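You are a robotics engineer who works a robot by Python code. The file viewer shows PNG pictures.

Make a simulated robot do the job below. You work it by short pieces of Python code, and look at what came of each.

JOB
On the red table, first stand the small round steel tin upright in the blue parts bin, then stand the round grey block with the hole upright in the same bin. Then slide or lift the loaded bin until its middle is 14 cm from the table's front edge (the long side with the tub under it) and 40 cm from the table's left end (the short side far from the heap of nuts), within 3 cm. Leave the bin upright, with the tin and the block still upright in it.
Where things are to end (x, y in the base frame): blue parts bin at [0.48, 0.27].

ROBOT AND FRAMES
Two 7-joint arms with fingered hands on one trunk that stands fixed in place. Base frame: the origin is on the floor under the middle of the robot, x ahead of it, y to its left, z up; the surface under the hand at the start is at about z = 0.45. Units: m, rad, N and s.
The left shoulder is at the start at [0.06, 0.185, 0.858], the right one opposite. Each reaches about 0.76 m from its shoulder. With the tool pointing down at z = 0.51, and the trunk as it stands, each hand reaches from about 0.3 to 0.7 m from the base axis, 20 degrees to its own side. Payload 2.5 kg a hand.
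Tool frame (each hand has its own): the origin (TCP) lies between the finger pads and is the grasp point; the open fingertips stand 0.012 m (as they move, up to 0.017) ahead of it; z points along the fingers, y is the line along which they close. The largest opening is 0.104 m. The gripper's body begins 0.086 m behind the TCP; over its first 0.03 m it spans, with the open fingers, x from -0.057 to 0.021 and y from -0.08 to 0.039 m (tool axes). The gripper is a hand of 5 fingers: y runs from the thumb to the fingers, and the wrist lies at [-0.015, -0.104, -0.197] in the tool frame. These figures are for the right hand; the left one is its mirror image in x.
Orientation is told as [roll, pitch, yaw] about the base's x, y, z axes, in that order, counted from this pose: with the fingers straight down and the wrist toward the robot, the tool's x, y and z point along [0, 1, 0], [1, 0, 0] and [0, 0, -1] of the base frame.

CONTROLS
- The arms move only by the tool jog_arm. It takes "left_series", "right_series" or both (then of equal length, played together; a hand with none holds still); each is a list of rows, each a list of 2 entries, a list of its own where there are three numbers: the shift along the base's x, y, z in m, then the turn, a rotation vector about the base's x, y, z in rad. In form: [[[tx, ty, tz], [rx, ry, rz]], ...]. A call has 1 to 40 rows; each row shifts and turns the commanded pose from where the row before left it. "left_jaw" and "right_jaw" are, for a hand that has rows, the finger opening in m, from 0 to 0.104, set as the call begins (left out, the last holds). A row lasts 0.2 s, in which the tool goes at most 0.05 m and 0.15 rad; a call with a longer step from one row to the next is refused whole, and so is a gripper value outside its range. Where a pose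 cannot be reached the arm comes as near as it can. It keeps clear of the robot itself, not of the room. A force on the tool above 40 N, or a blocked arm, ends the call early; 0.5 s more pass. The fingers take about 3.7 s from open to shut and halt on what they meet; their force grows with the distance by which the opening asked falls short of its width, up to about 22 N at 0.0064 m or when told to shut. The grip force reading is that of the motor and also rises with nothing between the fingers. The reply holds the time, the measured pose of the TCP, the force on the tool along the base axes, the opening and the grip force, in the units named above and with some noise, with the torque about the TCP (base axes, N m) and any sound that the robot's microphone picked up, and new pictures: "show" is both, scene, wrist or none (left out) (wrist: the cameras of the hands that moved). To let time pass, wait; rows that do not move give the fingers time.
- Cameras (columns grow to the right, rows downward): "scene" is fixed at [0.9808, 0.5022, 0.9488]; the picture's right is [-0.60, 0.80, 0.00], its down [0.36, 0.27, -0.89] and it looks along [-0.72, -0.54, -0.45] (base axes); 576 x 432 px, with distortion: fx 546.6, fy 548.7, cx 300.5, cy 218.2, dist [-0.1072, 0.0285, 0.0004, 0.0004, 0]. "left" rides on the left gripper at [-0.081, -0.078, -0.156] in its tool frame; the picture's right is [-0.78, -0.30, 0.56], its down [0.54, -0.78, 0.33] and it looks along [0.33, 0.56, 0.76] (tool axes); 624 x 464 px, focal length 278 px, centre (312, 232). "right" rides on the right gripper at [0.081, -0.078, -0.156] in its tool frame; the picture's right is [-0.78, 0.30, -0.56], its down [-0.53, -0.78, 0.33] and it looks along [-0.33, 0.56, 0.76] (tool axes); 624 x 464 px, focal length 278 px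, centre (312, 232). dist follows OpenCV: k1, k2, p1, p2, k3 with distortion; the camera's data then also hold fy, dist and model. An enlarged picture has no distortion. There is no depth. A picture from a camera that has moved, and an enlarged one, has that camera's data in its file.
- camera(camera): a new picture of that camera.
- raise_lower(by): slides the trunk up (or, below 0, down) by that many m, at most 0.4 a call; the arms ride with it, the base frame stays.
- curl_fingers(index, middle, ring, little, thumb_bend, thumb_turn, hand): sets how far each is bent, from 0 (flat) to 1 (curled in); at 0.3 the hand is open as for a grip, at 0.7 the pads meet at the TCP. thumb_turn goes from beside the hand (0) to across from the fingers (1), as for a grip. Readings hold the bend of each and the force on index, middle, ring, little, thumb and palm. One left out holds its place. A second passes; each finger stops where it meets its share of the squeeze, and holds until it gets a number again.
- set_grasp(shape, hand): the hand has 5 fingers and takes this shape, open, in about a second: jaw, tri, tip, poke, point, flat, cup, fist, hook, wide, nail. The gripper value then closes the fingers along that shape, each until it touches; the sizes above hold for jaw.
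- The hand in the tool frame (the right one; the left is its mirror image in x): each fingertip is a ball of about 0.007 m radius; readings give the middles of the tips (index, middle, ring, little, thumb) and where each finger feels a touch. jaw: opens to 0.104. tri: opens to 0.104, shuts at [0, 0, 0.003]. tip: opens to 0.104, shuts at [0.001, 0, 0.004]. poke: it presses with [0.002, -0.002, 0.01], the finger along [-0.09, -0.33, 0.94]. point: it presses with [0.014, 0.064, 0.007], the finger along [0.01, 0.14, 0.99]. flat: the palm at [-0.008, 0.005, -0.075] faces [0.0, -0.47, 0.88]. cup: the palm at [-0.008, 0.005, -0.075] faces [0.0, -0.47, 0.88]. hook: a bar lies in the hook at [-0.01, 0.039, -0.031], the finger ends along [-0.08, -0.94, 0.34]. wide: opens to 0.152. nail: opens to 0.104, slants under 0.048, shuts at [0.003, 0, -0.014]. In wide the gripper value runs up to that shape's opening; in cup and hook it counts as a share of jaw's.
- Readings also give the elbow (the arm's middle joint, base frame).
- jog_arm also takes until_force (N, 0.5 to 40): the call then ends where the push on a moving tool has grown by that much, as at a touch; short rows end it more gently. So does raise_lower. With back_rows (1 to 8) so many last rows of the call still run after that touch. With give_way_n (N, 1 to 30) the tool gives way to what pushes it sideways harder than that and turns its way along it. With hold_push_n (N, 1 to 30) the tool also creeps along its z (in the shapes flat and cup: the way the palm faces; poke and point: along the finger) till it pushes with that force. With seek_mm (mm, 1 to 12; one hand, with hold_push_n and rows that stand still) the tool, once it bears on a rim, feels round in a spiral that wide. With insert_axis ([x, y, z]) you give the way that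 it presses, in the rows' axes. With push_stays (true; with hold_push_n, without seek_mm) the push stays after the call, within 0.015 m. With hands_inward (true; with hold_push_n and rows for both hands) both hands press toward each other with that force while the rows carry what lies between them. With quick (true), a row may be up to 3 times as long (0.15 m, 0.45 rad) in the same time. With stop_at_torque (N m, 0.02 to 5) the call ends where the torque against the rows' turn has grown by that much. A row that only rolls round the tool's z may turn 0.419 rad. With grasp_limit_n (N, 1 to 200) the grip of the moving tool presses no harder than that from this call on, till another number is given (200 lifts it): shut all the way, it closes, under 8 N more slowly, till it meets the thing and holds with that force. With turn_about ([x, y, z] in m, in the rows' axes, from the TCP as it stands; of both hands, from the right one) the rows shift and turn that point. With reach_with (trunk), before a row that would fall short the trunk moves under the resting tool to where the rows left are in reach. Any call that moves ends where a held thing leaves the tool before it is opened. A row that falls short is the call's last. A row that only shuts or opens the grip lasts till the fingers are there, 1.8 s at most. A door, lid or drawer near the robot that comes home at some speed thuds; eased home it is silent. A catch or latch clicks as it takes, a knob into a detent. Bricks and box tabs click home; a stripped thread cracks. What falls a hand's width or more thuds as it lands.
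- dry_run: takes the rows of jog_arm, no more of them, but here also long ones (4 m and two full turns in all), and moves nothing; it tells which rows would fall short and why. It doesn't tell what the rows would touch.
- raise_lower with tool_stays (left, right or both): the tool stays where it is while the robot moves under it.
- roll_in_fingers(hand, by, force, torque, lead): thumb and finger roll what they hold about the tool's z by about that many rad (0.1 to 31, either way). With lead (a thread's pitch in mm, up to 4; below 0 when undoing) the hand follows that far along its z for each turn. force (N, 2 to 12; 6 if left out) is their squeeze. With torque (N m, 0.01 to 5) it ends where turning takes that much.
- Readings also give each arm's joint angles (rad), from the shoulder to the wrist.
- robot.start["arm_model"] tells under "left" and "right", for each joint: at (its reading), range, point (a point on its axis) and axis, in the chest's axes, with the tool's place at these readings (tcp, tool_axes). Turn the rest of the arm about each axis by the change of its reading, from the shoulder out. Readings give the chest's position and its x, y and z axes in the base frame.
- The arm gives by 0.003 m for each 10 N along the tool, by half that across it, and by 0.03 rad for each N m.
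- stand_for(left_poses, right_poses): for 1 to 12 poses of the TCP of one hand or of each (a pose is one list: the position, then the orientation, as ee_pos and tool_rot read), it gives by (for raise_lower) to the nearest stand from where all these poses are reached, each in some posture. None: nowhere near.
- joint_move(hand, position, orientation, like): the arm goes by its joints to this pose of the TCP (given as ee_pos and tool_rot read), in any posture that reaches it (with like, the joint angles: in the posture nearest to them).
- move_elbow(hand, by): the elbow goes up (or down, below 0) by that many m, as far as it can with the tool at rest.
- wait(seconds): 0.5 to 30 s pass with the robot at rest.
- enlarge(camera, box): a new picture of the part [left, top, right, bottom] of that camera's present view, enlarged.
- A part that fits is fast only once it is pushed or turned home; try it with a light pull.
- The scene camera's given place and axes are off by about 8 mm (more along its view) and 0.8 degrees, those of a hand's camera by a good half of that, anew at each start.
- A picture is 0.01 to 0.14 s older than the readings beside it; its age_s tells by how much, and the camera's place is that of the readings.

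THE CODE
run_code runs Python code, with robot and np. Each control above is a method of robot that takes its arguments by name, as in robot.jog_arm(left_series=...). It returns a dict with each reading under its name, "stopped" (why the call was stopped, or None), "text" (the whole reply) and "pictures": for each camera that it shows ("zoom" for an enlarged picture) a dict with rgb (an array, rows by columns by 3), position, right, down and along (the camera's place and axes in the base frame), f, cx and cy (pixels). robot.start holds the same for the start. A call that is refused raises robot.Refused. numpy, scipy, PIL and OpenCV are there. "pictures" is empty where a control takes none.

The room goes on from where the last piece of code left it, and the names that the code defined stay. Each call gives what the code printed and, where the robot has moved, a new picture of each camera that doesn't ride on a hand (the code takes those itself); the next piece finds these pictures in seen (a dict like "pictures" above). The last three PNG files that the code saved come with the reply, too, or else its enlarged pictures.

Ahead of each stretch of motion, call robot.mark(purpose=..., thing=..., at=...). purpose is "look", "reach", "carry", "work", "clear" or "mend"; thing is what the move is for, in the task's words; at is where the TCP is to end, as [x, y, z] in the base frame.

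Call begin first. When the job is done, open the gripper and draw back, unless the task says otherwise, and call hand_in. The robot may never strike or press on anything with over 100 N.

Request:
begin()

```text
The code runs in /workdir/runs/start0.
time_s: 0.0
left_ee_pos: [0.4384, 0.3235, 0.7673]
left_tool_rot: [0.0, 0.001, 0.0]
left_wrist_force: [-0.5, -0.2, 0.1]
left_moment: [0.02, -0.02, -0.01]
left_grip_width: 0.1037
left_gripper_force: 0.1
left_shape: jaw
left_bend: [0.3, 0.3, 0.3, 0.3, 0.3, 0.97]
left_finger forces: [0.0, 0.1, 0.1, 0.0, 0.0, 0.0]
left_fingertips: [[-0.0057, 0.058, 0.0023], [0.0116, 0.0593, 0.0041], [0.0278, 0.061, 0.0007], [0.0434, 0.057, -0.0184], [-0.0003, -0.059, 0.0015]]
left_joint angles: [0.81, 1.114, -0.168, 1.948, 1.154, -1.745, 0.417]
left_elbow: [0.1603, 0.4237, 0.7869]
right_ee_pos: [0.5034, -0.17, 0.7483]
right_tool_rot: [0.0, 0.0, 0.0]
right_wrist_force: [-1.0, 0.0, 0.1]
right_moment: [-0.04, 0.0, 0.01]
right_grip_width: 0.1039
right_gripper_force: 0.0
right_shape: jaw
right_bend: [0.3, 0.3, 0.3, 0.3, 0.3, 0.97]
right_finger forces: [0.0, 0.0, 0.1, 0.0, 0.0, 0.0]
right_fingertips: [[0.0058, 0.0576, 0.0029], [-0.011, 0.0587, 0.0046], [-0.028, 0.0589, 0.0], [-0.0427, 0.0577, -0.0193], [0.0009, -0.0588, 0.0019]]
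right_joint angles: [1.391, 0.82, -1.005, 1.854, -2.103, 1.623, -2.279]
right_elbow: [0.2536, -0.3695, 0.8315]
trunk travel left (down, up): [-0.253, 0.687]
chest position: [-0.0001, -0.0004, 0.8577]
chest axes: [[1.0, -0.0002, 0.0], [0.0002, 1.0, 0.0], [0.0, 0.0, 1.0]]
at 0 s; pictures: scene
```

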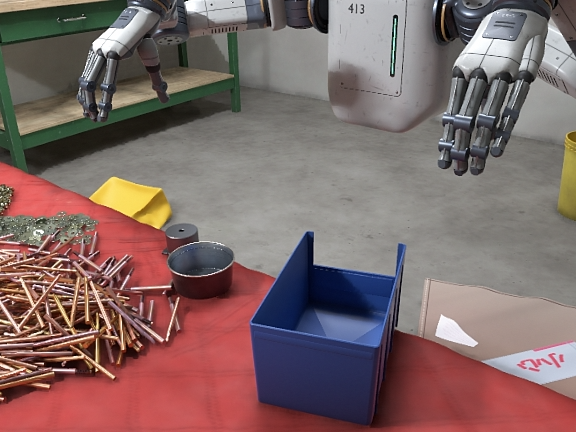

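```python
from PIL import Image
print(robot.start.keys())
print(robot.start['arm_model'])
P={}
for c in ['scene','left','right']:
    r=robot.camera(camera=c)
    p=r['pictures'][c]; P[c]=p
    print(c,{k:v for k,v in p.items() if k!='rgb'})
    Image.fromarray(p['rgb']).resize((p['rgb'].shape[1]*2,p['rgb'].shape[0]*2),Image.LANCZOS).save(f'{c}0.png')
```

```text
dict_keys(['stopped', 'text', 'time_s', 'left_ee_pos', 'left_tool_rot', 'left_wrist_force', 'left_moment', 'left_grip_width', 'left_gripper_force', 'left_shape', 'left_bend', 'left_finger forces', 'left_fingertips', 'left_joint angles', 'left_elbow', 'right_ee_pos', 'right_tool_rot', 'right_wrist_force', 'right_moment', 'right_grip_width', 'right_gripper_force', 'right_shape', 'right_bend', 'right_finger forces', 'right_fingertips', 'right_joint angles', 'right_elbow', 'trunk travel left (down, up)', 'chest position', 'chest axes', 'pictures', 'arm_model'])
{'left': {'at': [0.81053, 1.11317, -0.16685, 1.94866, 1.15296, -1.7462, 0.41731], 'range': [[-1.15192, 2.96706], [-0.40143, 2.56563], [-2.56563, 2.56563], [0.03491, 2.51327], [-2.86234, 2.86234], [-2.00713, 2.00713], [-3.00197, 3.00197]], 'point': [[0.06, 0.1262, 0.0], [0.06, 0.185, 0.0], [0.0859, 0.2577, -0.0247], [0.1622, 0.4258, -0.07], [0.225, 0.4087, -0.0145], [0.3336, 0.3381, 0.106], [0.3667, 0.3381, 0.062]], 'axis': [[0.0, -1.0, 0.0], [0.6892, 0.0, 0.7246], [-0.3202, -0.8971, 0.3045], [0.5266, -0.4357, -0.73], [-0.6138, 0.3991, -0.6811], [-0.3239, -0.9141, -0.2438], [-0.6018, 0.0002, 0.7987]], 'slides': [False, False, False, False, False, False, False], 'tcp': [0.438, 0.3231, -0.0913], 'tool_axes': [[0.0002, 1.0, -0.0001], [1.0, -0.0002, -0.0001], [-0.0001, -0.0001, -1.0]]}, 'right': {'at': [1.39103, 0.82013, -1.00618, 1.85424, -2.1026, 1.62351, -2.2801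], 'range': [[-1.15192, 2.96706], [-0.40143, 2.56563], [-2.56563, 2.56563], [0.03491, 2.51327], [-2.86234, 2.86234], [-2.00713, 2.00713], [-3.00197, 3.00197]], 'point': [[0.06, -0.1262, 0.0], [0.06, -0.185, 0.0], [0.1144, -0.2442, -0.0099], [0.2553, -0.3709, -0.0246], [0.3127, -0.3187, 0.0114], [0.3989, -0.1847, 0.0881], [0.432, -0.1847, 0.0442]], 'axis': [[0.0, -1.0, 0.0], [-0.1788, 0.0, -0.9839], [0.6712, -0.7312, -0.122], [-0.2339, -0.3651, 0.9011], [0.4877, 0.7577, 0.4336], [-0.6063, 0.6513, -0.4563], [0.6016, 0.0004, -0.7988]], 'slides': [False, False, False, False, False, False, False], 'tcp': [0.5033, -0.1696, -0.1092], 'tool_axes': [[-0.0002, 1.0, 0.0003], [1.0, 0.0002, -0.0003], [-0.0003, 0.0003, -1.0]]}}
scene {'position': array([0.9808, 0.5022, 0.9488]), 'right': array([-0.5981,  0.8015,  0.    ]), 'down': array([ 0.3577,  0.2669, -0.8949]), 'along': array([-0.7172, -0.5352, -0.4463]), 'f': 546.6, 'cx': 300.5, 'cy': 218.2, 'fy': 548.7, 'dist': array([-0.1072,  0.0285,  0.0004,  0.0004,  0.    ]), 'model': 'radial', 'age_s': 0.059}
left {'position': array([0.3604, 0.2419, 0.923 ]), 'right': array([-0.2957, -0.7751, -0.5583]), 'down': array([-0.7765,  0.5354, -0.3322]), 'along': array([ 0.5564,  0.3353, -0.7603]), 'f': 277.5, 'cx': 312.0, 'cy': 232.0, 'age_s': 0.035}
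right {'position': array([ 0.4269, -0.0888,  0.9042]), 'right': array([ 0.2968, -0.7763,  0.556 ]), 'down': array([-0.777 , -0.5349, -0.3319]), 'along': array([ 0.5551, -0.3335, -0.762 ]), 'f': 277.5, 'cx': 312.0, 'cy': 232.0, 'age_s': 0.03}
at 0 s; pictures: scene0.png, left0.png, right0.png
```

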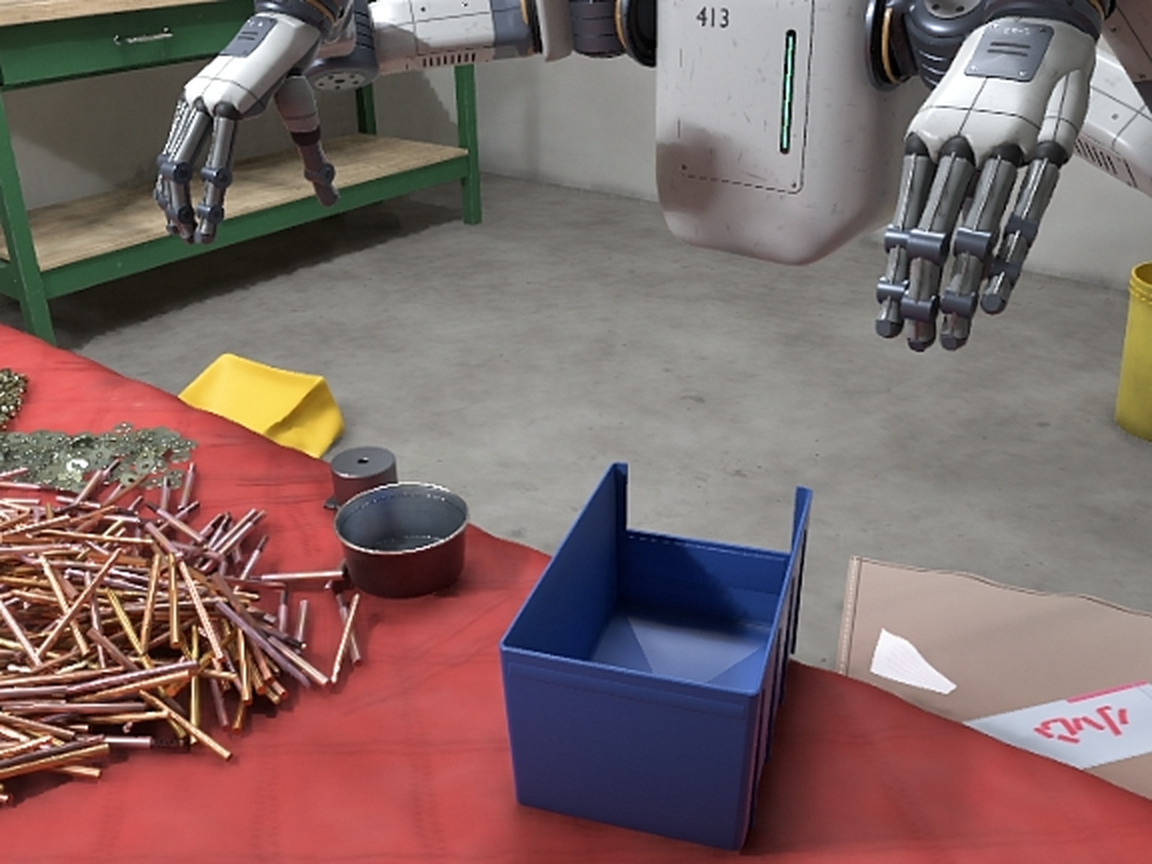

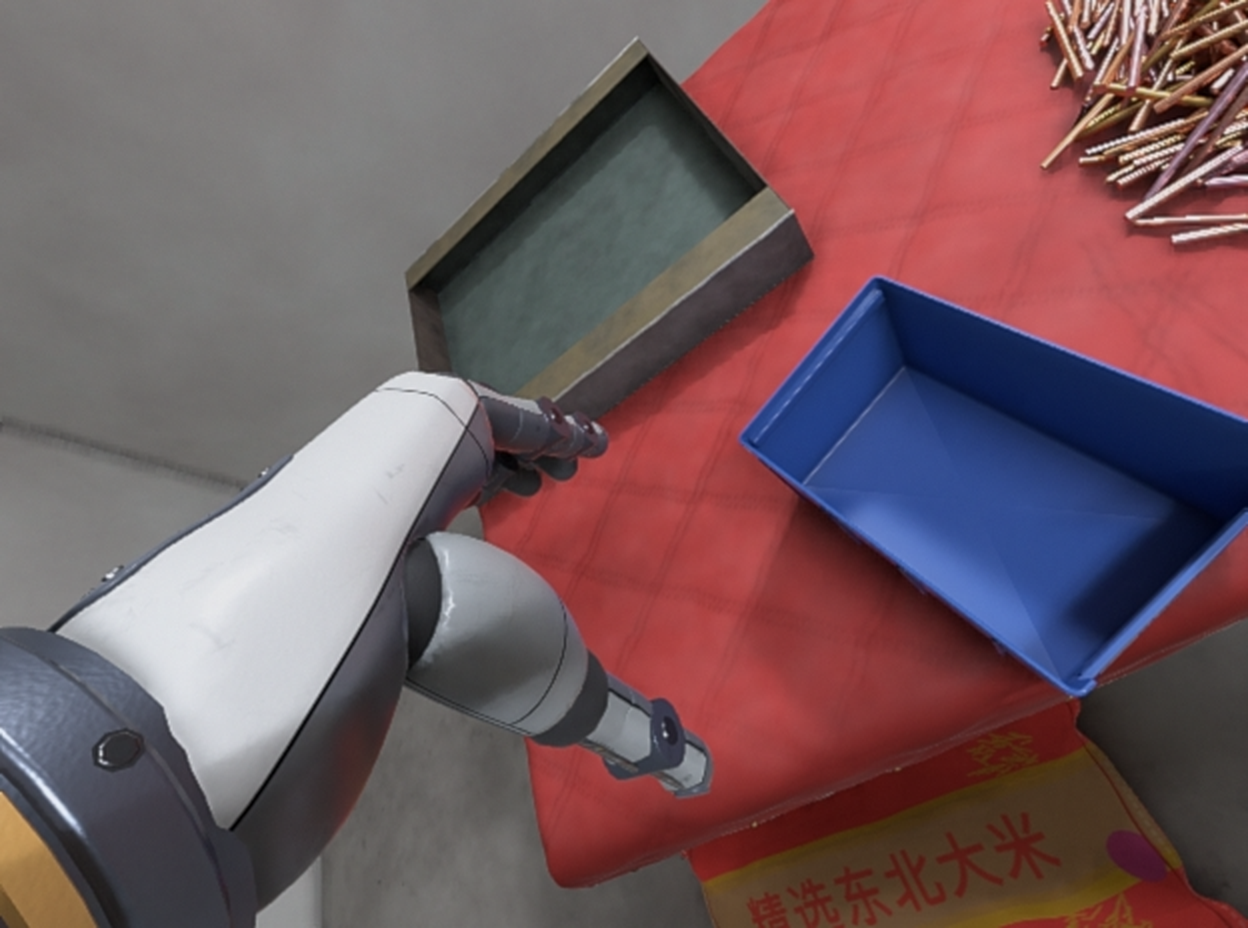

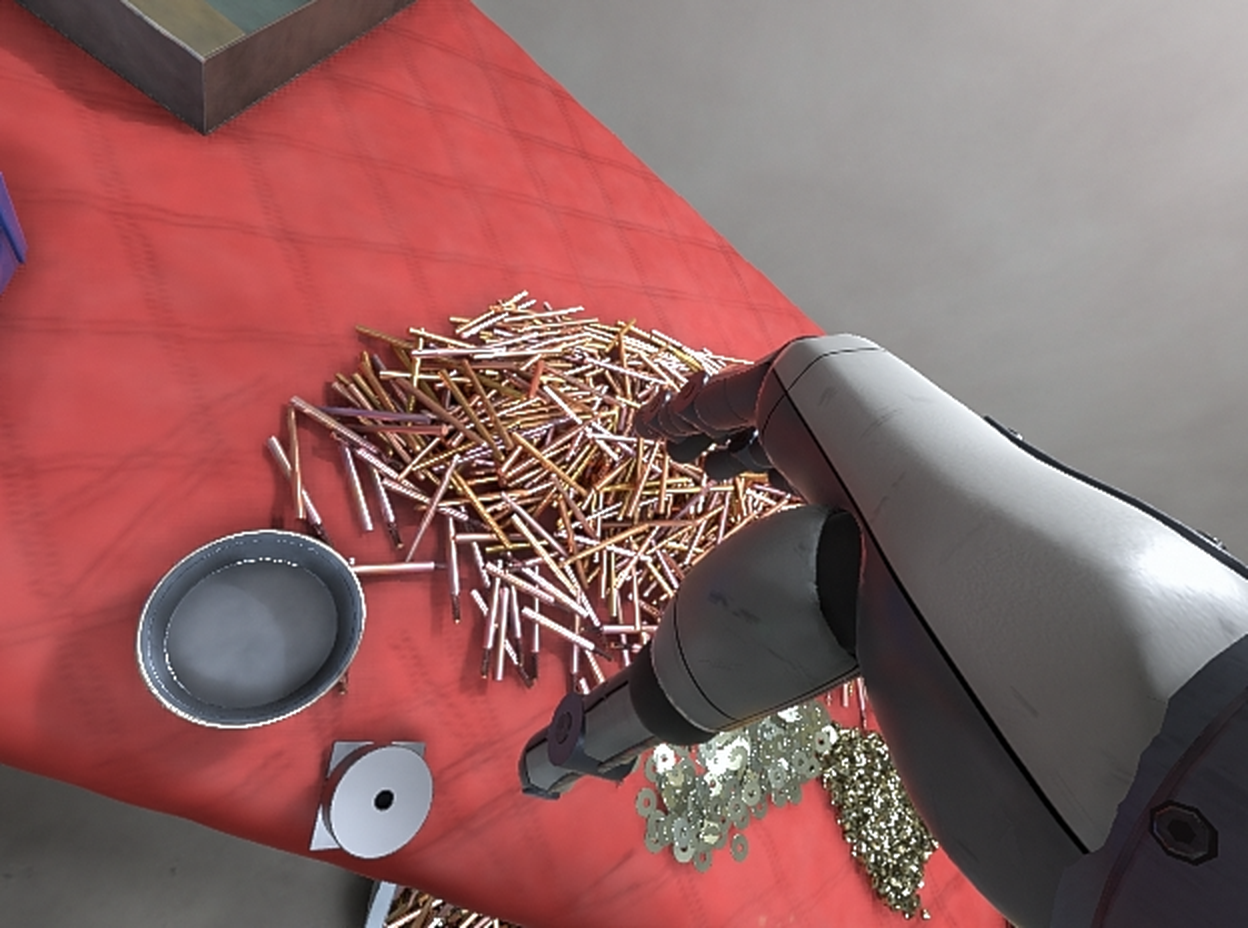

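```python
Z={}
def zoom(name,cam,box):
    r=robot.enlarge(camera=cam,box=box)
    p=r['pictures']['zoom']; Z[name]=p
    print(name,p['rgb'].shape,{k:v for k,v in p.items() if k!='rgb'})
    Image.fromarray(p['rgb']).save(name+'.png')
    return p
zoom('s_tin','scene',[150,205,260,305])
zoom('r_tin','right',[55,250,205,375])
zoom('r_blk','right',[140,355,235,440]);
```

```text
s_tin (435, 576, 3) {'position': array([0.9808, 0.5022, 0.9488]), 'right': array([-0.5981,  0.8015,  0.    ]), 'down': array([ 0.3577,  0.2669, -0.8949]), 'along': array([-0.7172, -0.5352, -0.4463]), 'f': 2364.0, 'cx': 704.5, 'cy': 57.3, 'age_s': 0.059}
r_tin (464, 624, 3) {'position': array([ 0.4269, -0.0888,  0.9042]), 'right': array([ 0.2968, -0.7763,  0.556 ]), 'down': array([-0.777 , -0.5349, -0.3319]), 'along': array([ 0.5551, -0.3335, -0.762 ]), 'f': 1029.9, 'cx': 987.6, 'cy': -66.8, 'age_s': 0.03}
r_blk (464, 624, 3) {'position': array([ 0.4269, -0.0888,  0.9042]), 'right': array([ 0.2968, -0.7763,  0.556 ]), 'down': array([-0.777 , -0.5349, -0.3319]), 'along': array([ 0.5551, -0.3335, -0.762 ]), 'f': 1514.6, 'cx': 991.6, 'cy': -671.4, 'age_s': 0.03}
at 0 s; pictures: s_tin.png, r_tin.png, r_blk.png
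```

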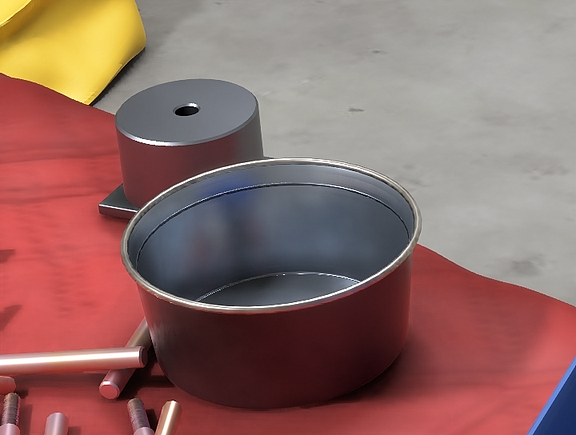

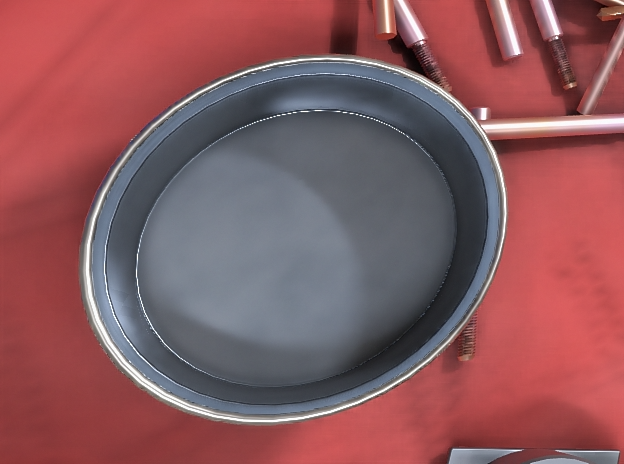

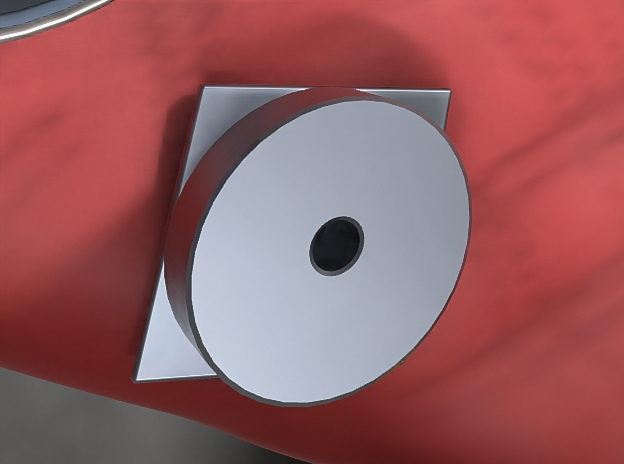

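```python
import cv2
def ray(p,u,v):
    if 'dist' in p and p.get('dist') is not None:
        K=np.array([[p['f'],0,p['cx']],[0,p.get('fy',p['f']),p['cy']],[0,0,1]])
        x,y=cv2.undistortPoints(np.array([[[u,v]]],float),K,np.array(p['dist']))[0,0]
    else:
        x=(u-p['cx'])/p['f']; y=(v-p['cy'])/p.get('fy',p['f'])
    d=np.array(p['along'])+x*np.array(p['right'])+y*np.array(p['down'])
    return np.array(p['position']),d/np.linalg.norm(d)
def onz(p,u,v,z):
    o,d=ray(p,u,v); return o+d*(z-o[2])/d[2]
def tri(*obs):
    A=np.zeros((3,3));b=np.zeros(3);R=[]
    for p,u,v in obs:
        o,d=ray(p,u,v);M=np.eye(3)-np.outer(d,d);A+=M;b+=M@o;R.append((o,M))
    X=np.linalg.solve(A,b)
    return X,[float(np.linalg.norm(M@(X-o))) for o,M in R]
def proj(p,X):
    X=np.atleast_2d(X)-np.array(p['position'])
    x=X@np.array(p['right']);y=X@np.array(p['down']);z=X@np.array(p['along'])
    x=x/z;y=y/z
    if 'dist' in p and p.get('dist') is not None:
        k1,k2,p1,p2,k3=p['dist'];r2=x*x+y*y;k=1+k1*r2+k2*r2*r2+k3*r2**3
        x,y=x*k+2*p1*x*y+p2*(r2+2*x*x),y*k+p1*(r2+2*y*y)+2*p2*x*y
    return np.stack([p['cx']+p['f']*x,p['cy']+p.get('fy',p['f'])*y],1)
np.set_printoptions(precision=4,suppress=True)
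print('blk hole',tri((Z['s_tin'],187,109),(Z['r_blk'],336.5,246)))
zoom('s_bin','scene',[235,220,425,432])
zoom('l_bin','left',[355,125,624,360]);
zoom('s_blk','scene',[155,215,215,265]);
```

```text
blk hole (array([ 0.4097, -0.1981,  0.4877]), [0.0028438538471138933, 0.0028438538471139804])
s_bin (435, 576, 3) {'position': array([0.9808, 0.5022, 0.9488]), 'right': array([-0.5981,  0.8015,  0.    ]), 'down': array([ 0.3577,  0.2669, -0.8949]), 'along': array([-0.7172, -0.5352, -0.4463]), 'f': 1102.5, 'cx': 227.0, 'cy': -3.7, 'age_s': 0.059}
l_bin (464, 624, 3) {'position': array([0.3604, 0.2419, 0.923 ]), 'right': array([-0.2957, -0.7751, -0.5583]), 'down': array([-0.7765,  0.5354, -0.3322]), 'along': array([ 0.5564,  0.3353, -0.7603]), 'f': 547.8, 'cx': 8.0, 'cy': 211.3, 'age_s': 0.035}
s_blk (435, 576, 3) {'position': array([0.9808, 0.5022, 0.9488]), 'right': array([-0.5981,  0.8015,  0.    ]), 'down': array([ 0.3577,  0.2669, -0.8949]), 'along': array([-0.7172, -0.5352, -0.4463]), 'f': 4740.5, 'cx': 1296.1, 'cy': 27.5, 'age_s': 0.059}
at 0 s; pictures: s_bin.png, l_bin.png, s_blk.png
```

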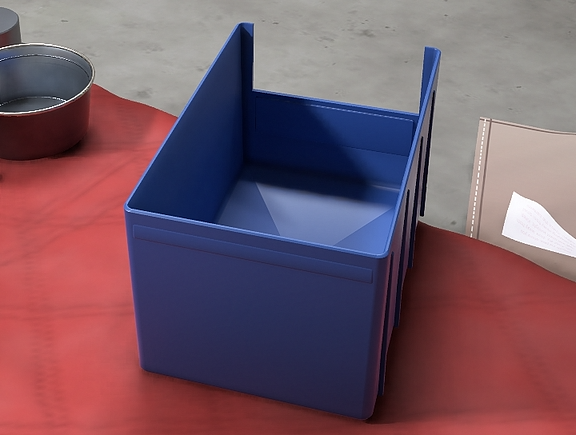

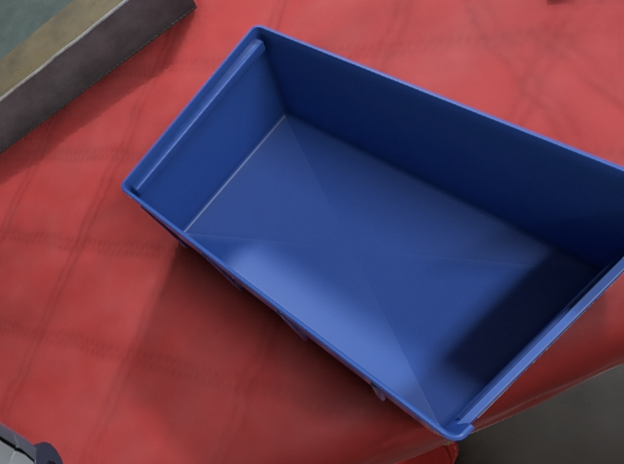

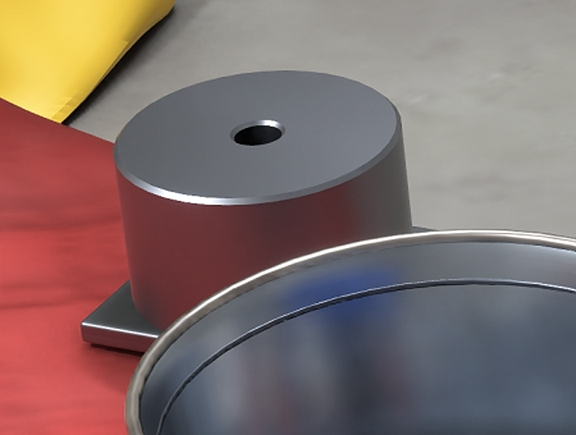

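```python
sb,lb=Z['s_bin'],Z['l_bin']
print('far right top',tri((sb,126,207),(lb,257,27)))
print('far left top',tri((sb,385,256),(lb,122,187)))
print('near left top',tri((sb,440,49),(lb,456,440)))
for z in (0.55,0.56,0.57):
    print(z,[onz(sb,*q,z) for q in [(126,207),(385,256),(440,49),(241,23)]])
    print(z,[onz(lb,*q,z) for q in [(257,27),(122,187),(456,440)]])
print('bottom',[onz(sb,*q,0.45) for q in [(141,369),(370,421)]])
print('inner floor',[onz(lb,*q,0.453) for q in [(286,115),(186,232),(603,268)]], onz(sb,246,163,0.453))
# tin rim
rt=Z['r_tin'];st=Z['s_tin']
rim_r=[(80,272),(100,188),(160,118),(240,73),(335,55),(420,72),(483,125),(507,200),(490,280),(440,352),(360,403),(258,425),(170,405),(105,345)]
rim_s=[(121,250),(145,205),(205,172),(295,157),(370,169),(412,197),(422,225),(400,264),(340,295),(240,313),(170,301),(133,277)]
def circ(pts):
    pts=np.array(pts)[:,:2];A=np.c_[2*pts,np.ones(len(pts))];s=np.linalg.lstsq(A,(pts**2).sum(1),rcond=None)[0]
    r=np.sqrt(s[2]+s[0]**2+s[1]**2);return s[:2],round(r,4),round(np.std(np.linalg.norm(pts-s[:2],axis=1)),5)
for z in (0.485,0.49,0.495,0.5,0.505):
    print(z,circ([onz(rt,*q,z) for q in rim_r]),circ([onz(st,*q,z) for q in rim_s]))
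print('floor tin',circ([onz(rt,*q,0.452) for q in [(137,270),(170,180),(240,128),(320,110),(410,138),(456,220),(420,315),(350,370),(270,386),(180,355)]]))
print('bottom tin',circ([onz(st,*q,0.45) for q in [(160,368),(195,397),(270,409),(345,395),(390,368),(408,338)]]))
rb=Z['r_blk']
for z in (0.48,0.485,0.49):
    print(z,circ([onz(rb,*q,z) for q in [(186,290),(210,200),(280,125),(365,96),(440,128),(472,215),(450,305),(380,380),(295,407),(215,372)]]))
print('plate',[onz(rb,*q,0.455) for q in [(203,86),(451,89),(134,381)]])
print(tri((rb,451,89),(Z['s_blk'],82,323)))
```

```text
far right top (array([0.6227, 0.1662, 0.5767]), [7.991060460658581e-05, 7.991060460655121e-05])
far left top (array([0.5736, 0.3011, 0.5768]), [0.0012924534556322345, 0.001292453455632261])
near left top (array([0.3581, 0.2222, 0.5755]), [0.0005325561934913733, 0.000532556193491373])
0.55 [array([0.597, 0.142, 0.55 ]), array([0.5446, 0.2852, 0.55  ]), array([0.3157, 0.2025, 0.55  ]), array([0.3705, 0.0603, 0.55  ])]
0.55 [array([0.6428, 0.1604, 0.55  ]), array([0.5895, 0.3069, 0.55  ]), array([0.3578, 0.2212, 0.55  ])]
0.56 [array([0.6067, 0.151 , 0.56  ]), array([0.5556, 0.2907, 0.56  ]), array([0.3324, 0.21  , 0.56  ]), array([0.3858, 0.0714, 0.56  ])]
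0.56 [array([0.6353, 0.1626, 0.56  ]), array([0.5834, 0.3052, 0.56  ]), array([0.3578, 0.2218, 0.56  ])]
0.57 [array([0.6163, 0.16  , 0.57  ]), array([0.5665, 0.2961, 0.57  ]), array([0.3491, 0.2175, 0.57  ]), array([0.4011, 0.0825, 0.57  ])]
0.57 [array([0.6277, 0.1648, 0.57  ]), array([0.5772, 0.3034, 0.57  ]), array([0.3579, 0.2224, 0.57  ])]
bottom [array([0.6147, 0.1642, 0.45  ]), array([0.5665, 0.2951, 0.45  ])]
inner floor [array([0.6194, 0.1693, 0.453 ]), array([0.5727, 0.293 , 0.453 ]), array([0.4123, 0.0906, 0.453 ])] [0.4067 0.0921 0.453 ]
0.485 (array([ 0.4749, -0.082 ]), np.float64(0.059), np.float64(0.00058)) (array([ 0.4538, -0.0978]), np.float64(0.0572), np.float64(0.00063))
0.49 (array([ 0.4743, -0.0821]), np.float64(0.0583), np.float64(0.00057)) (array([ 0.4594, -0.0913]), np.float64(0.0566), np.float64(0.00062))
0.495 (array([ 0.4738, -0.0821]), np.float64(0.0576), np.float64(0.00057)) (array([ 0.4651, -0.0849]), np.float64(0.056), np.float64(0.00062))
0.5 (array([ 0.4732, -0.0822]), np.float64(0.0569), np.float64(0.00056)) (array([ 0.4708, -0.0784]), np.float64(0.0554), np.float64(0.00061))
0.505 (array([ 0.4726, -0.0823]), np.float64(0.0562), np.float64(0.00055)) (array([ 0.4765, -0.0719]), np.float64(0.0548), np.float64(0.0006))
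floor tin (array([ 0.4736, -0.0819]), np.float64(0.0473), np.float64(0.00027))
bottom tin (array([ 0.4674, -0.0815]), np.float64(0.0477), np.float64(0.00019))
0.48 (array([ 0.4114, -0.2023]), np.float64(0.0311), np.float64(0.00017))
0.485 (array([ 0.4116, -0.201 ]), np.float64(0.0307), np.float64(0.00017))
0.49 (array([ 0.4118, -0.1996]), np.float64(0.0304), np.float64(0.00017))
plate [array([ 0.4313, -0.1614,  0.455 ]), array([ 0.4504, -0.2183,  0.455 ]), array([ 0.3744, -0.1801,  0.455 ])]
(array([ 0.4479, -0.216 ,  0.4533]), [0.0037783930400399294, 0.00377839304003994])
at 0 s; pictures: none, as the robot has not moved
```

```python
from scipy.spatial.transform import Rotation as Rot, Slerp
R0=np.array([[0,1,0],[1,0,0],[0,0,-1]],float).T
def RR(rpy): return Rot.from_euler('xyz',rpy)
def Rt(rpy): return RR(rpy).as_matrix()@R0
L=P['left'];Rg=P['right']
print('table front',[onz(L,u/2,v/2,0.45) for u,v in [(560,880),(800,800),(1000,715),(1240,620)]],[onz(Rg,u/2,v/2,0.45) for u,v in [(0,762),(250,835),(500,918)]])
print('table left',[onz(L,u/2,v/2,0.45) for u,v in [(548,865),(528,745),(482,520)]])
print('tray',[onz(L,u/2,v/2,0.45) for u,v in [(814,257),(600,415)]],onz(Rg,206/2,134/2,0.45))
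yawb=np.radians(20.1); A=np.array([np.cos(yawb),np.sin(yawb),0]);B=np.array([-np.sin(yawb),np.cos(yawb),0]);C=np.array([0.4904,0.1942,0])
def onplane(p,u,v,n,d):
    o,r=ray(p,u,v); return o+r*(d-o@n)/(r@n)
def ab(X): X=np.array(X); return np.array([(X-C)@A,(X-C)@B,X[2]])
for q in [(253,90),(418,114),(246,163),(253,24),(425,47),(400,155)]:
    print(q,ab(onplane(sb,*q,A,C@A-0.113)))
print('ledge',[ab(onz(lb,*q,0.567)) for q in [(262,42),(136,192),(265,50)]])
print('near wall',[ab(onz(lb,*q,0.525)) for q in [(468,422),(620,272),(460,416),(618,262)]])
st0=robot.start
def delta(p0,r0,p1,r1): return [list(map(float,np.array(p1)-np.array(p0))),list(map(float,(RR(r1)*RR(r0).inv()).as_rotvec()))]
def dry(hand,poses,s=None):
    s=s or S
    p,r=s[hand+'_ee_pos'],s[hand+'_tool_rot'];rows=[]
    for q,o in poses: rows.append(delta(p,r,q,o));p,r=q,o
    print(robot.dry_run(**{hand+'_series':rows})['text'])
S=st0
o=[0,-0.26,0.33]
dry('right',[([0.424,-0.099,0.55],o),([0.424,-0.099,0.487],o),([0.424,-0.099,0.64],o),([0.48,0.19,0.64],o),([0.488,0.193,0.49],o),([0.48,0.19,0.62],o),([0.412,-0.2,0.6],[0,0,1.1]),([0.412,-0.2,0.477],[0,0,1.1]),([0.412,-0.2,0.63],[0,0,1.1]),([0.43,0.17,0.63],[0,0,1.1]),([0.43,0.17,0.48],[0,0,1.1])])
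zoom('s_rh','scene',[60,0,220,130]);zoom('s_lh','scene',[400,0,576,185]);
```

```text
table front [array([0.3646, 0.6554, 0.45  ]), array([0.3573, 0.4138, 0.45  ]), array([0.3622, 0.2611, 0.45  ]), array([0.3636, 0.1217, 0.45  ])] [array([ 0.3701, -0.0156,  0.45  ]), array([ 0.372 , -0.1449,  0.45  ]), array([ 0.3693, -0.3233,  0.45  ])]
table left [array([0.3788, 0.666 , 0.45  ]), array([0.4823, 0.6629, 0.45  ]), array([0.7627, 0.6689, 0.45  ])]
tray [array([0.7861, 0.1677, 0.45  ]), array([0.7872, 0.4571, 0.45  ])] [0.7934 0.1741 0.45  ]
(253, 90) [-0.113  -0.062   0.5201]
(418, 114) [-0.113   0.0604  0.5214]
(246, 163) [-0.113  -0.0669  0.4535]
(253, 24) [-0.113  -0.0626  0.5756]
(425, 47) [-0.113   0.061   0.5764]
(400, 155) [-0.113   0.0501  0.4841]
ledge [array([ 0.1095, -0.0677,  0.567 ]), array([0.1089, 0.0693, 0.567 ]), array([ 0.1034, -0.0633,  0.567 ])]
near wall [array([-0.1141,  0.0583,  0.525 ]), array([-0.1142, -0.048 ,  0.525 ]), array([-0.1101,  0.0583,  0.525 ]), array([-0.1109, -0.0521,  0.525 ])]
right hand would fall short: row 1, 2, 3, 7, 8, 9, 10 (row 1: joint 5 at its end (1 is at the shoulder); short by 0.019 m and 0.035 rad; another posture of the arm reaches the last pose; with reach_with the robot looks for a place from which the rows are in reach)
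right fingertips at the last pose, as now bent (base frame): [[0.451, 0.225, 0.477], [0.466, 0.218, 0.476], [0.482, 0.21, 0.48], [0.494, 0.202, 0.499], [0.403, 0.118, 0.478]]
s_rh (435, 576, 3) {'position': array([0.9808, 0.5022, 0.9488]), 'right': array([-0.5981,  0.8015,  0.    ]), 'down': array([ 0.3577,  0.2669, -0.8949]), 'along': array([-0.7172, -0.5352, -0.4463]), 'f': 1729.6, 'cx': 811.4, 'cy': 714.6, 'age_s': 0.059}
s_lh (435, 576, 3) {'position': array([0.9808, 0.5022, 0.9488]), 'right': array([-0.5981,  0.8015,  0.    ]), 'down': array([ 0.3577,  0.2669, -0.8949]), 'along': array([-0.7172, -0.5352, -0.4463]), 'f': 1226.8, 'cx': -139.1, 'cy': 509.6, 'age_s': 0.059}
at 0 s; pictures: scene, s_rh.png, s_lh.png
```

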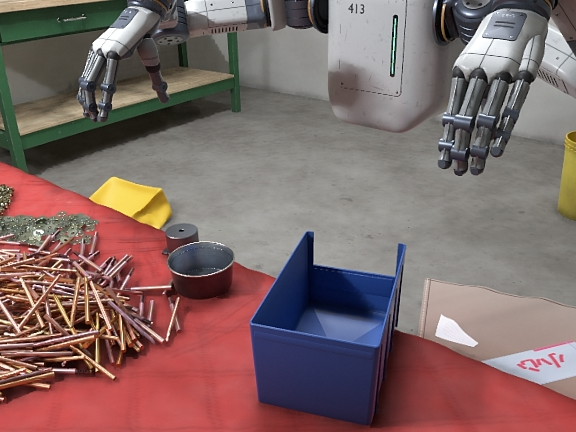

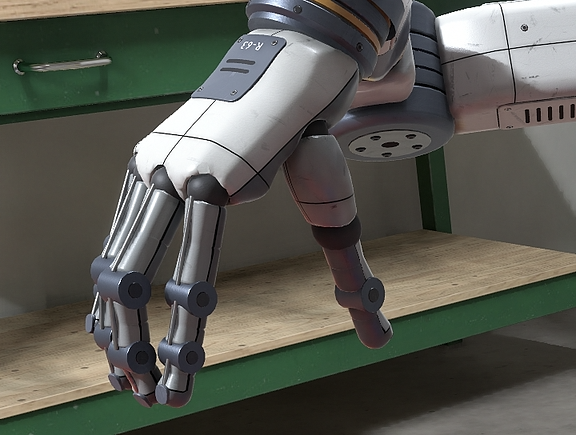

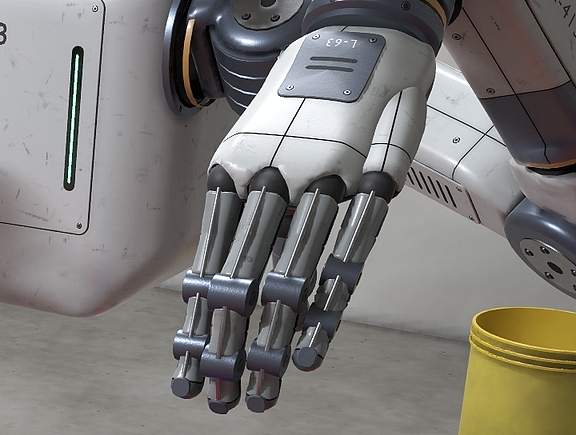

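```python
from scipy.optimize import least_squares
AM=robot.start['arm_model']
def fk(hand,q,chest=np.array([0,0,0.8577])):
    m=AM[hand];R=np.eye(3);t=np.zeros(3);pts=[]
    for i in range(7):
        p=np.array(m['point'][i]);a=np.array(m['axis'][i]);a=a/np.linalg.norm(a)
        pts.append(R@p+t+chest)
        Ri=Rot.from_rotvec(a*(q[i]-m['at'][i])).as_matrix()
        t=R@(p-Ri@p)+t;R=R@Ri
    return R@np.array(m['tcp'])+t+chest,R@np.array(m['tool_axes']).T,pts
def ik(hand,pos,rpy,q0,dz=0,w=0.01,lim=True):
    Rg_=Rt(rpy);rng=np.array(AM[hand]['range']);ch=np.array([0,0,0.8577+dz])
    def f(q):
        p,R,_=fk(hand,q,ch)
        return np.r_[(p-pos)*10,Rot.from_matrix(R@Rg_.T).as_rotvec()*2,w*(q-q0)]
    q0=np.array(q0,float)
    r=least_squares(f,np.clip(q0,rng[:,0]+.021,rng[:,1]-.021) if lim else q0,bounds=(rng[:,0]+.02,rng[:,1]-.02) if lim else (-np.inf,np.inf))
    p,R,pts=fk(hand,r.x,ch)
    return r.x,round(float(np.linalg.norm(p-pos)),4),pts[3]
o=[0,-0.26,0.33]
seq=[([0.424,-0.099,0.65],o),([0.424,-0.099,0.55],o),([0.424,-0.099,0.487],o),([0.424,-0.099,0.64],o),([0.48,0.19,0.64],o),([0.488,0.193,0.49],o),([0.48,0.19,0.62],o),([0.412,-0.2,0.6],[0,0,0.9]),([0.412,-0.2,0.477],[0,0,0.9]),([0.412,-0.2,0.63],[0,0,0.9]),([0.43,0.17,0.63],[0,0,0.9]),([0.43,0.17,0.48],[0,0,0.9])]
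qs=np.array(S['right_joint angles']);qf=qs.copy();qf[4]+=np.pi;qf[5]*=-1;qf[6]+=np.pi
print(fk('right',qf)[:2])
for nm,q,dz in (('same',qs,0),('same',qs,-0.1),('flip',qf,0)):
    print(nm,dz)
    for p,r in seq:
        q,e,el=ik('right',np.array(p),r,q,dz);print(p,q.round(2),e,el.round(3))
print('left');q=np.array(S['left_joint angles'])
for p,r in seq:
    r=list(r)
    if r[2]>0.8:r[2]=-0.2
    q,e,el=ik('left',np.array(p),r,q);print(p,q.round(2),e,el.round(3))
```

```text
(array([ 0.5036, -0.1695,  0.7489]), array([[ 0.001,  1.   ,  0.001],
       [ 1.   , -0.001,  0.002],
       [ 0.002,  0.001, -1.   ]]))
same 0
[0.424, -0.099, 0.65] [ 0.98  1.01 -1.14  2.39 -2.59  1.22 -2.1 ] 0.0 [ 0.196 -0.405  0.777]
[0.424, -0.099, 0.55] [ 0.11  0.6  -0.47  2.22 -2.84  1.12 -2.71] 0.0024 [ 0.103 -0.33   0.633]
[0.424, -0.099, 0.487] [-0.07  0.43 -0.34  2.04 -2.84  0.92 -2.98] 0.0041 [ 0.062 -0.291  0.608]
[0.424, -0.099, 0.64] [ 0.27  0.4  -0.31  2.39 -2.78  1.56 -2.84] 0.0 [ 0.146 -0.285  0.621]
[0.48, 0.19, 0.64] [ 1.16 -0.14 -1.34  1.45 -2.84  1.4  -1.99] 0.0 [ 0.304 -0.127  0.757]
[0.488, 0.193, 0.49] [ 1.16 -0.22 -1.88  1.09 -2.84  0.99 -1.56] 0.0 [ 0.296 -0.107  0.75 ]
[0.48, 0.19, 0.62] [ 1.42 -0.13 -1.69  1.43 -2.61  1.24 -1.68] 0.0 [ 0.322 -0.131  0.817]
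[0.412, -0.2, 0.6] [ 2.17  1.14 -2.55  2.11 -1.76  0.46 -2.98] 0.0119 [ 0.171 -0.425  0.914]
[0.412, -0.2, 0.477] [ 1.74  0.97 -2.55  1.82 -1.9   0.09 -2.98] 0.0035 [ 0.222 -0.401  0.868]
[0.412, -0.2, 0.63] [ 2.29  1.15 -2.55  2.15 -1.7   0.55 -2.98] 0.014 [ 0.162 -0.427  0.924]
[0.43, 0.17, 0.63] [ 1.93 -0.08 -2.1   1.51 -1.67  0.56 -2.27] 0.0 [ 0.314 -0.147  0.942]
[0.43, 0.17, 0.48] [ 1.49 -0.15 -2.2   1.27 -2.15  0.47 -2.08] 0.0 [ 0.323 -0.129  0.825]
same -0.1
[0.424, -0.099, 0.65] [ 1.26  0.96 -0.96  2.38 -2.2   1.44 -2.18] 0.0 [ 0.224 -0.396  0.717]
[0.424, -0.099, 0.55] [ 0.97  1.01 -1.12  2.39 -2.59  1.22 -2.11] 0.0 [ 0.196 -0.404  0.675]
[0.424, -0.099, 0.487] [ 0.8   1.   -1.21  2.31 -2.84  1.09 -2.06] 0.0 [ 0.182 -0.402  0.65 ]
[0.424, -0.099, 0.64] [ 1.22  0.96 -0.96  2.39 -2.24  1.42 -2.17] 0.0 [ 0.221 -0.397  0.711]
[0.48, 0.19, 0.64] [ 1.46 -0.16 -1.29  1.46 -2.57  1.5  -2.  ] 0.0 [ 0.323 -0.124  0.733]
[0.488, 0.193, 0.49] [ 1.19 -0.14 -1.52  1.34 -2.82  1.24 -1.85] 0.0 [ 0.306 -0.127  0.659]
[0.48, 0.19, 0.62] [ 1.41 -0.15 -1.32  1.47 -2.6   1.48 -1.98] 0.0 [ 0.322 -0.126  0.721]
[0.412, -0.2, 0.6] [ 2.18  1.26 -2.1   2.18 -1.57  0.9  -2.98] 0.0187 [ 0.148 -0.436  0.807]
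[0.412, -0.2, 0.477] [ 2.09  1.12 -2.55  2.07 -1.81  0.4  -2.98] 0.0102 [ 0.179 -0.423  0.807]
[0.412, -0.2, 0.63] [ 1.56  1.25 -1.26  2.14 -1.57  1.22 -2.98] 0.0205 [ 0.162 -0.436  0.762]
[0.43, 0.17, 0.63] [ 1.66  0.03 -1.42  1.48 -1.85  1.19 -2.54] 0.0 [ 0.329 -0.174  0.784]
[0.43, 0.17, 0.48] [ 1.37  0.04 -1.63  1.47 -2.16  0.95 -2.46] 0.0 [ 0.325 -0.175  0.703]
flip 0
[0.424, -0.099, 0.65] [ 0.98  1.01 -1.14  2.4   0.55 -1.22  1.04] 0.0 [ 0.196 -0.405  0.777]
[0.424, -0.099, 0.55] [ 0.73  0.98 -1.26  2.23  0.18 -1.01  1.13] 0.0 [ 0.176 -0.398  0.737]
[0.424, -0.099, 0.487] [ 0.6   0.91 -1.3   2.06 -0.02 -0.87  1.2 ] 0.0 [ 0.166 -0.386  0.711]
[0.424, -0.099, 0.64] [ 0.94  1.01 -1.13  2.39  0.51 -1.2   1.04] 0.0 [ 0.193 -0.404  0.77 ]
[0.48, 0.19, 0.64] [ 1.16 -0.14 -1.34  1.45  0.3  -1.4   1.14] 0.0 [ 0.304 -0.127  0.756]
[0.488, 0.193, 0.49] [ 0.93 -0.19 -1.52  1.09  0.06 -1.03  1.3 ] 0.0 [ 0.269 -0.114  0.701]
[0.48, 0.19, 0.62] [ 1.12 -0.14 -1.37  1.43  0.26 -1.36  1.16] 0.0 [ 0.3   -0.128  0.746]
[0.412, -0.2, 0.6] [ 0.88  1.26 -1.    1.99  1.53 -0.94 -0.29] 0.0 [ 0.143 -0.437  0.803]
[0.412, -0.2, 0.477] [ 0.67  1.12 -1.12  1.77  1.4  -0.66 -0.43] 0.0 [ 0.149 -0.421  0.759]
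[0.412, -0.2, 0.63] [ 0.94  1.27 -0.95  2.01  1.57 -1.02 -0.26] 0.0 [ 0.144 -0.438  0.81 ]
[0.43, 0.17, 0.63] [ 1.21  0.01 -1.27  1.51  0.88 -1.26  0.51] 0.0 [ 0.315 -0.168  0.769]
[0.43, 0.17, 0.48] [ 0.96 -0.01 -1.44  1.27  0.68 -0.91  0.46] 0.0 [ 0.282 -0.163  0.705]
left
[0.424, -0.099, 0.65] [ 1.46 -0.16 -1.64  1.66  0.66 -1.99  2.  ] 0.0 [0.322 0.122 0.828]
[0.424, -0.099, 0.55] [ 1.28 -0.18 -1.85  1.52  0.52 -1.83  2.1 ] 0.0 [0.309 0.117 0.778]
[0.424, -0.099, 0.487] [ 1.16 -0.22 -1.96  1.36  0.43 -1.71  2.15] 0.0 [0.294 0.108 0.746]
[0.424, -0.099, 0.64] [ 1.44 -0.16 -1.66  1.65  0.64 -1.98  2.  ] 0.0 [0.321 0.122 0.821]
[0.48, 0.19, 0.64] [ 1.51  0.95 -1.73  2.19  0.51 -1.49  1.69] 0.0 [0.233 0.393 0.844]
[0.488, 0.193, 0.49] [ 1.19  0.81 -1.88  1.87  0.14 -1.28  1.93] 0.0 [0.244 0.367 0.777]
[0.48, 0.19, 0.62] [ 1.45  0.94 -1.74  2.17  0.45 -1.47  1.72] 0.0 [0.234 0.391 0.834]
[0.412, -0.2, 0.6] [ 1.38 -0.26 -1.61  1.37  0.74 -1.47  1.48] 0.0 [0.311 0.096 0.808]
[0.412, -0.2, 0.477] [ 1.14 -0.31 -1.82  1.13  0.56 -1.22  1.55] 0.0 [0.286 0.084 0.748]
[0.412, -0.2, 0.63] [ 1.43 -0.26 -1.55  1.39  0.78 -1.53  1.45] 0.0 [0.313 0.096 0.821]
[0.43, 0.17, 0.63] [ 1.41  1.15 -1.52  2.21  0.94 -1.14  0.99] 0.0 [0.187 0.423 0.838]
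[0.43, 0.17, 0.48] [ 1.04  1.02 -1.64  1.97  0.45 -0.86  1.18] 0.0 [0.195 0.405 0.776]
at 0 s; pictures: none, as the robot has not moved
```

```python
qg,e,el=ik('right',np.array([0.418,-0.101,0.575]),o,np.array([0.75,0.85,-1.1,2.25,0.25,-1.1,1.0]));print(qg,e,el)
for t in np.linspace(0,1,11):
    p,R,pts=fk('right',qs+(qg-qs)*t)
    print(round(t,1),p.round(3),R[:,2].round(2),'cam',(p+R@[0.081,-0.078,-0.156]).round(3),'wrist',pts[5].round(3))
```

```text
[ 0.6657  0.986  -1.115   2.3122  0.2586 -1.0784  1.0397] 0.0 [ 0.1683 -0.4002  0.7341]
0.0 [ 0.504 -0.169  0.749] [ 0.  0. -1.] cam [ 0.425 -0.089  0.905] wrist [ 0.399 -0.185  0.946]
0.1 [ 0.478 -0.081  0.738] [-0.11  0.46 -0.88] cam [ 0.425 -0.078  0.922] wrist [ 0.395 -0.182  0.92 ]
0.2 [ 0.444 -0.01   0.757] [-0.24  0.81 -0.53] cam [ 0.436 -0.09   0.932] wrist [ 0.39  -0.179  0.894]
0.3 [0.421 0.032 0.799] [-0.23  0.97 -0.04] cam [ 0.455 -0.115  0.918] wrist [ 0.382 -0.177  0.869]
0.4 [0.422 0.044 0.841] [-0.01  0.92  0.4 ] cam [ 0.47  -0.14   0.872] wrist [ 0.372 -0.174  0.845]
0.5 [0.445 0.031 0.863] [0.37 0.7  0.62] cam [ 0.464 -0.151  0.805] wrist [ 0.36  -0.172  0.823]
0.6 [0.479 0.004 0.851] [0.75 0.42 0.5 ] cam [ 0.43  -0.145  0.739] wrist [ 0.347 -0.17   0.803]
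0.7 [ 0.504 -0.028  0.803] [0.97 0.19 0.12] cam [ 0.376 -0.123  0.697] wrist [ 0.332 -0.168  0.784]
0.8 [ 0.506 -0.056  0.73 ] [ 0.93  0.06 -0.36] cam [ 0.324 -0.096  0.686] wrist [ 0.315 -0.167  0.767]
0.9 [ 0.477 -0.08   0.649] [ 0.65  0.03 -0.76] cam [ 0.291 -0.074  0.696] wrist [ 0.298 -0.165  0.752]
1.0 [ 0.418 -0.101  0.575] [ 0.24  0.08 -0.97] cam [ 0.283 -0.062  0.706] wrist [ 0.279 -0.164  0.739]
at 0 s; pictures: none, as the robot has not moved
```

```python
sr=Z['s_rh'];pR=np.array(S['right_ee_pos']);RT=Rt(S['right_tool_rot'])
print(proj(sr,np.array(S['right_fingertips'])@RT.T+pR),proj(sr,Rg['position']))
for nm,(u,v,x) in dict(mcp=(205,187,0.011),pip=(202,298,0.018),dip=(194,357,0.015),tip=(172,391,0.006),tb=(315,135,0.005),tm=(336,235,0.002),tip2=(373,297,0.011),tt=(375,333,0)).items():
    X=onplane(sr,u,v,RT[:,0],pR@RT[:,0]+x);print(nm,(X-pR)@RT)
def up(seq,d): return [([p[0],p[1],p[2]+d],r) for p,r in seq]
for d in (0.10,0.14,0.18):
  for yb in (0.35,0.6,0.85):
    ob=[0,0,yb]
    seq=[([0.424,-0.099,0.55],o),([0.424,-0.099,0.487],o),([0.424,-0.099,0.64],o),([0.48,0.19,0.64],o),([0.488,0.193,0.49],o),([0.48,0.19,0.62],o),([0.412,-0.2,0.58],ob),([0.412,-0.2,0.477],ob),([0.412,-0.15,0.6],ob),([0.43,0.17,0.63],[0,0,1.0]),([0.43,0.17,0.48],[0,0,1.0])]
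    print(d,yb);dry('right',up(seq,d))
```

```text
[[157.3837 377.2321]
 [132.8726 375.357 ]
 [107.8976 359.0006]
 [ 82.9708 310.1309]
 [360.7489 320.9782]] [[475.6061 -30.4611]]
mcp [ 0.011   0.0232 -0.0728]
pip [ 0.018   0.0378 -0.0293]
dip [ 0.015   0.0443 -0.0046]
tip [0.006  0.0519 0.0103]
tb [ 0.005  -0.0421 -0.0862]
tm [ 0.002  -0.0494 -0.0404]
tip2 [ 0.011  -0.0596 -0.0109]
tt [-0.     -0.0672  0.0096]
0.1 0.35
every row is in reach
right fingertips at the last pose, as now bent (base frame): [[0.456, 0.222, 0.577], [0.471, 0.214, 0.576], [0.485, 0.205, 0.58], [0.497, 0.195, 0.599], [0.398, 0.121, 0.578]]
0.1 0.6
every row is in reach
right fingertips at the last pose, as now bent (base frame): [[0.456, 0.222, 0.577], [0.471, 0.214, 0.576], [0.485, 0.205, 0.58], [0.497, 0.195, 0.599], [0.398, 0.121, 0.578]]
0.1 0.85
right hand would fall short: row 7, 8, 9 (row 7: joint 7 at its end (1 is at the shoulder); short by 0.047 m and 0.07 rad; another posture of the arm reaches the last pose; with reach_with the robot looks for a place from which the rows are in reach)
right fingertips at the last pose, as now bent (base frame): [[0.456, 0.222, 0.577], [0.471, 0.214, 0.576], [0.485, 0.205, 0.58], [0.497, 0.195, 0.599], [0.398, 0.121, 0.578]]
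0.14 0.35
every row is in reach
right fingertips at the last pose, as now bent (base frame): [[0.456, 0.222, 0.617], [0.471, 0.214, 0.616], [0.485, 0.205, 0.62], [0.497, 0.195, 0.639], [0.398, 0.121, 0.618]]
0.14 0.6
every row is in reach
right fingertips at the last pose, as now bent (base frame): [[0.456, 0.222, 0.617], [0.471, 0.214, 0.616], [0.485, 0.205, 0.62], [0.497, 0.195, 0.639], [0.398, 0.121, 0.618]]
0.14 0.85
right hand would fall short: row 7, 8, 9 (row 7: joint 7 at its end (1 is at the shoulder); short by 0.048 m and 0.07 rad; another posture of the arm reaches the last pose; with reach_with the robot looks for a place from which the rows are in reach)
right fingertips at the last pose, as now bent (base frame): [[0.456, 0.222, 0.617], [0.471, 0.214, 0.616], [0.485, 0.205, 0.62], [0.497, 0.195, 0.639], [0.398, 0.121, 0.618]]
0.18 0.35
every row is in reach
right fingertips at the last pose, as now bent (base frame): [[0.456, 0.222, 0.657], [0.471, 0.214, 0.656], [0.485, 0.205, 0.66], [0.497, 0.195, 0.679], [0.398, 0.121, 0.658]]
0.18 0.6
every row is in reach
right fingertips at the last pose, as now bent (base frame): [[0.456, 0.222, 0.657], [0.471, 0.214, 0.656], [0.485, 0.205, 0.66], [0.497, 0.195, 0.679], [0.398, 0.121, 0.658]]
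0.18 0.85
right hand would fall short: row 7, 8, 9 (row 7: joint 7 at its end (1 is at the shoulder); short by 0.038 m and 0.087 rad; another posture of the arm reaches the last pose; with reach_with the robot looks for a place from which the rows are in reach)
right fingertips at the last pose, as now bent (base frame): [[0.456, 0.222, 0.657], [0.471, 0.214, 0.656], [0.485, 0.205, 0.66], [0.497, 0.195, 0.679], [0.398, 0.121, 0.658]]
at 0 s; pictures: scene
```

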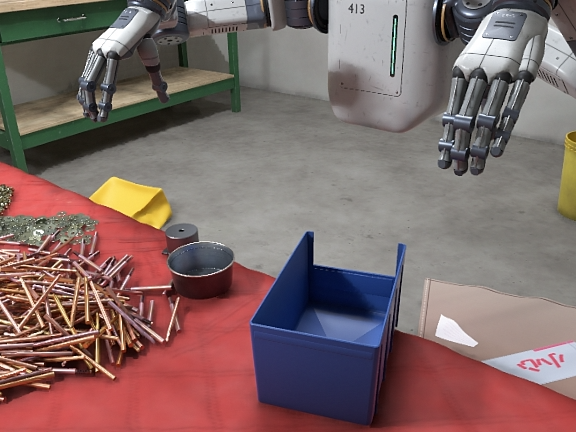

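```python
ol=[0,0,yawb-np.pi/2]
g=C-0.03*A-0.07*B
dry('left',up([([0.4384,0.3235,0.7673],[0,0,0]),([g[0],g[1],0.62],ol),([g[0],g[1],0.55],ol),([g[0]-0.005,g[1]+0.076,0.55],ol),([g[0]-0.005,g[1]+0.076,0.68],ol)],0.1))
```

```text
every row is in reach
left fingertips at the last pose, as now bent (base frame): [[0.495, 0.137, 0.776], [0.511, 0.142, 0.775], [0.528, 0.147, 0.779], [0.541, 0.155, 0.798], [0.461, 0.249, 0.777]]
at 0 s; pictures: scene
```

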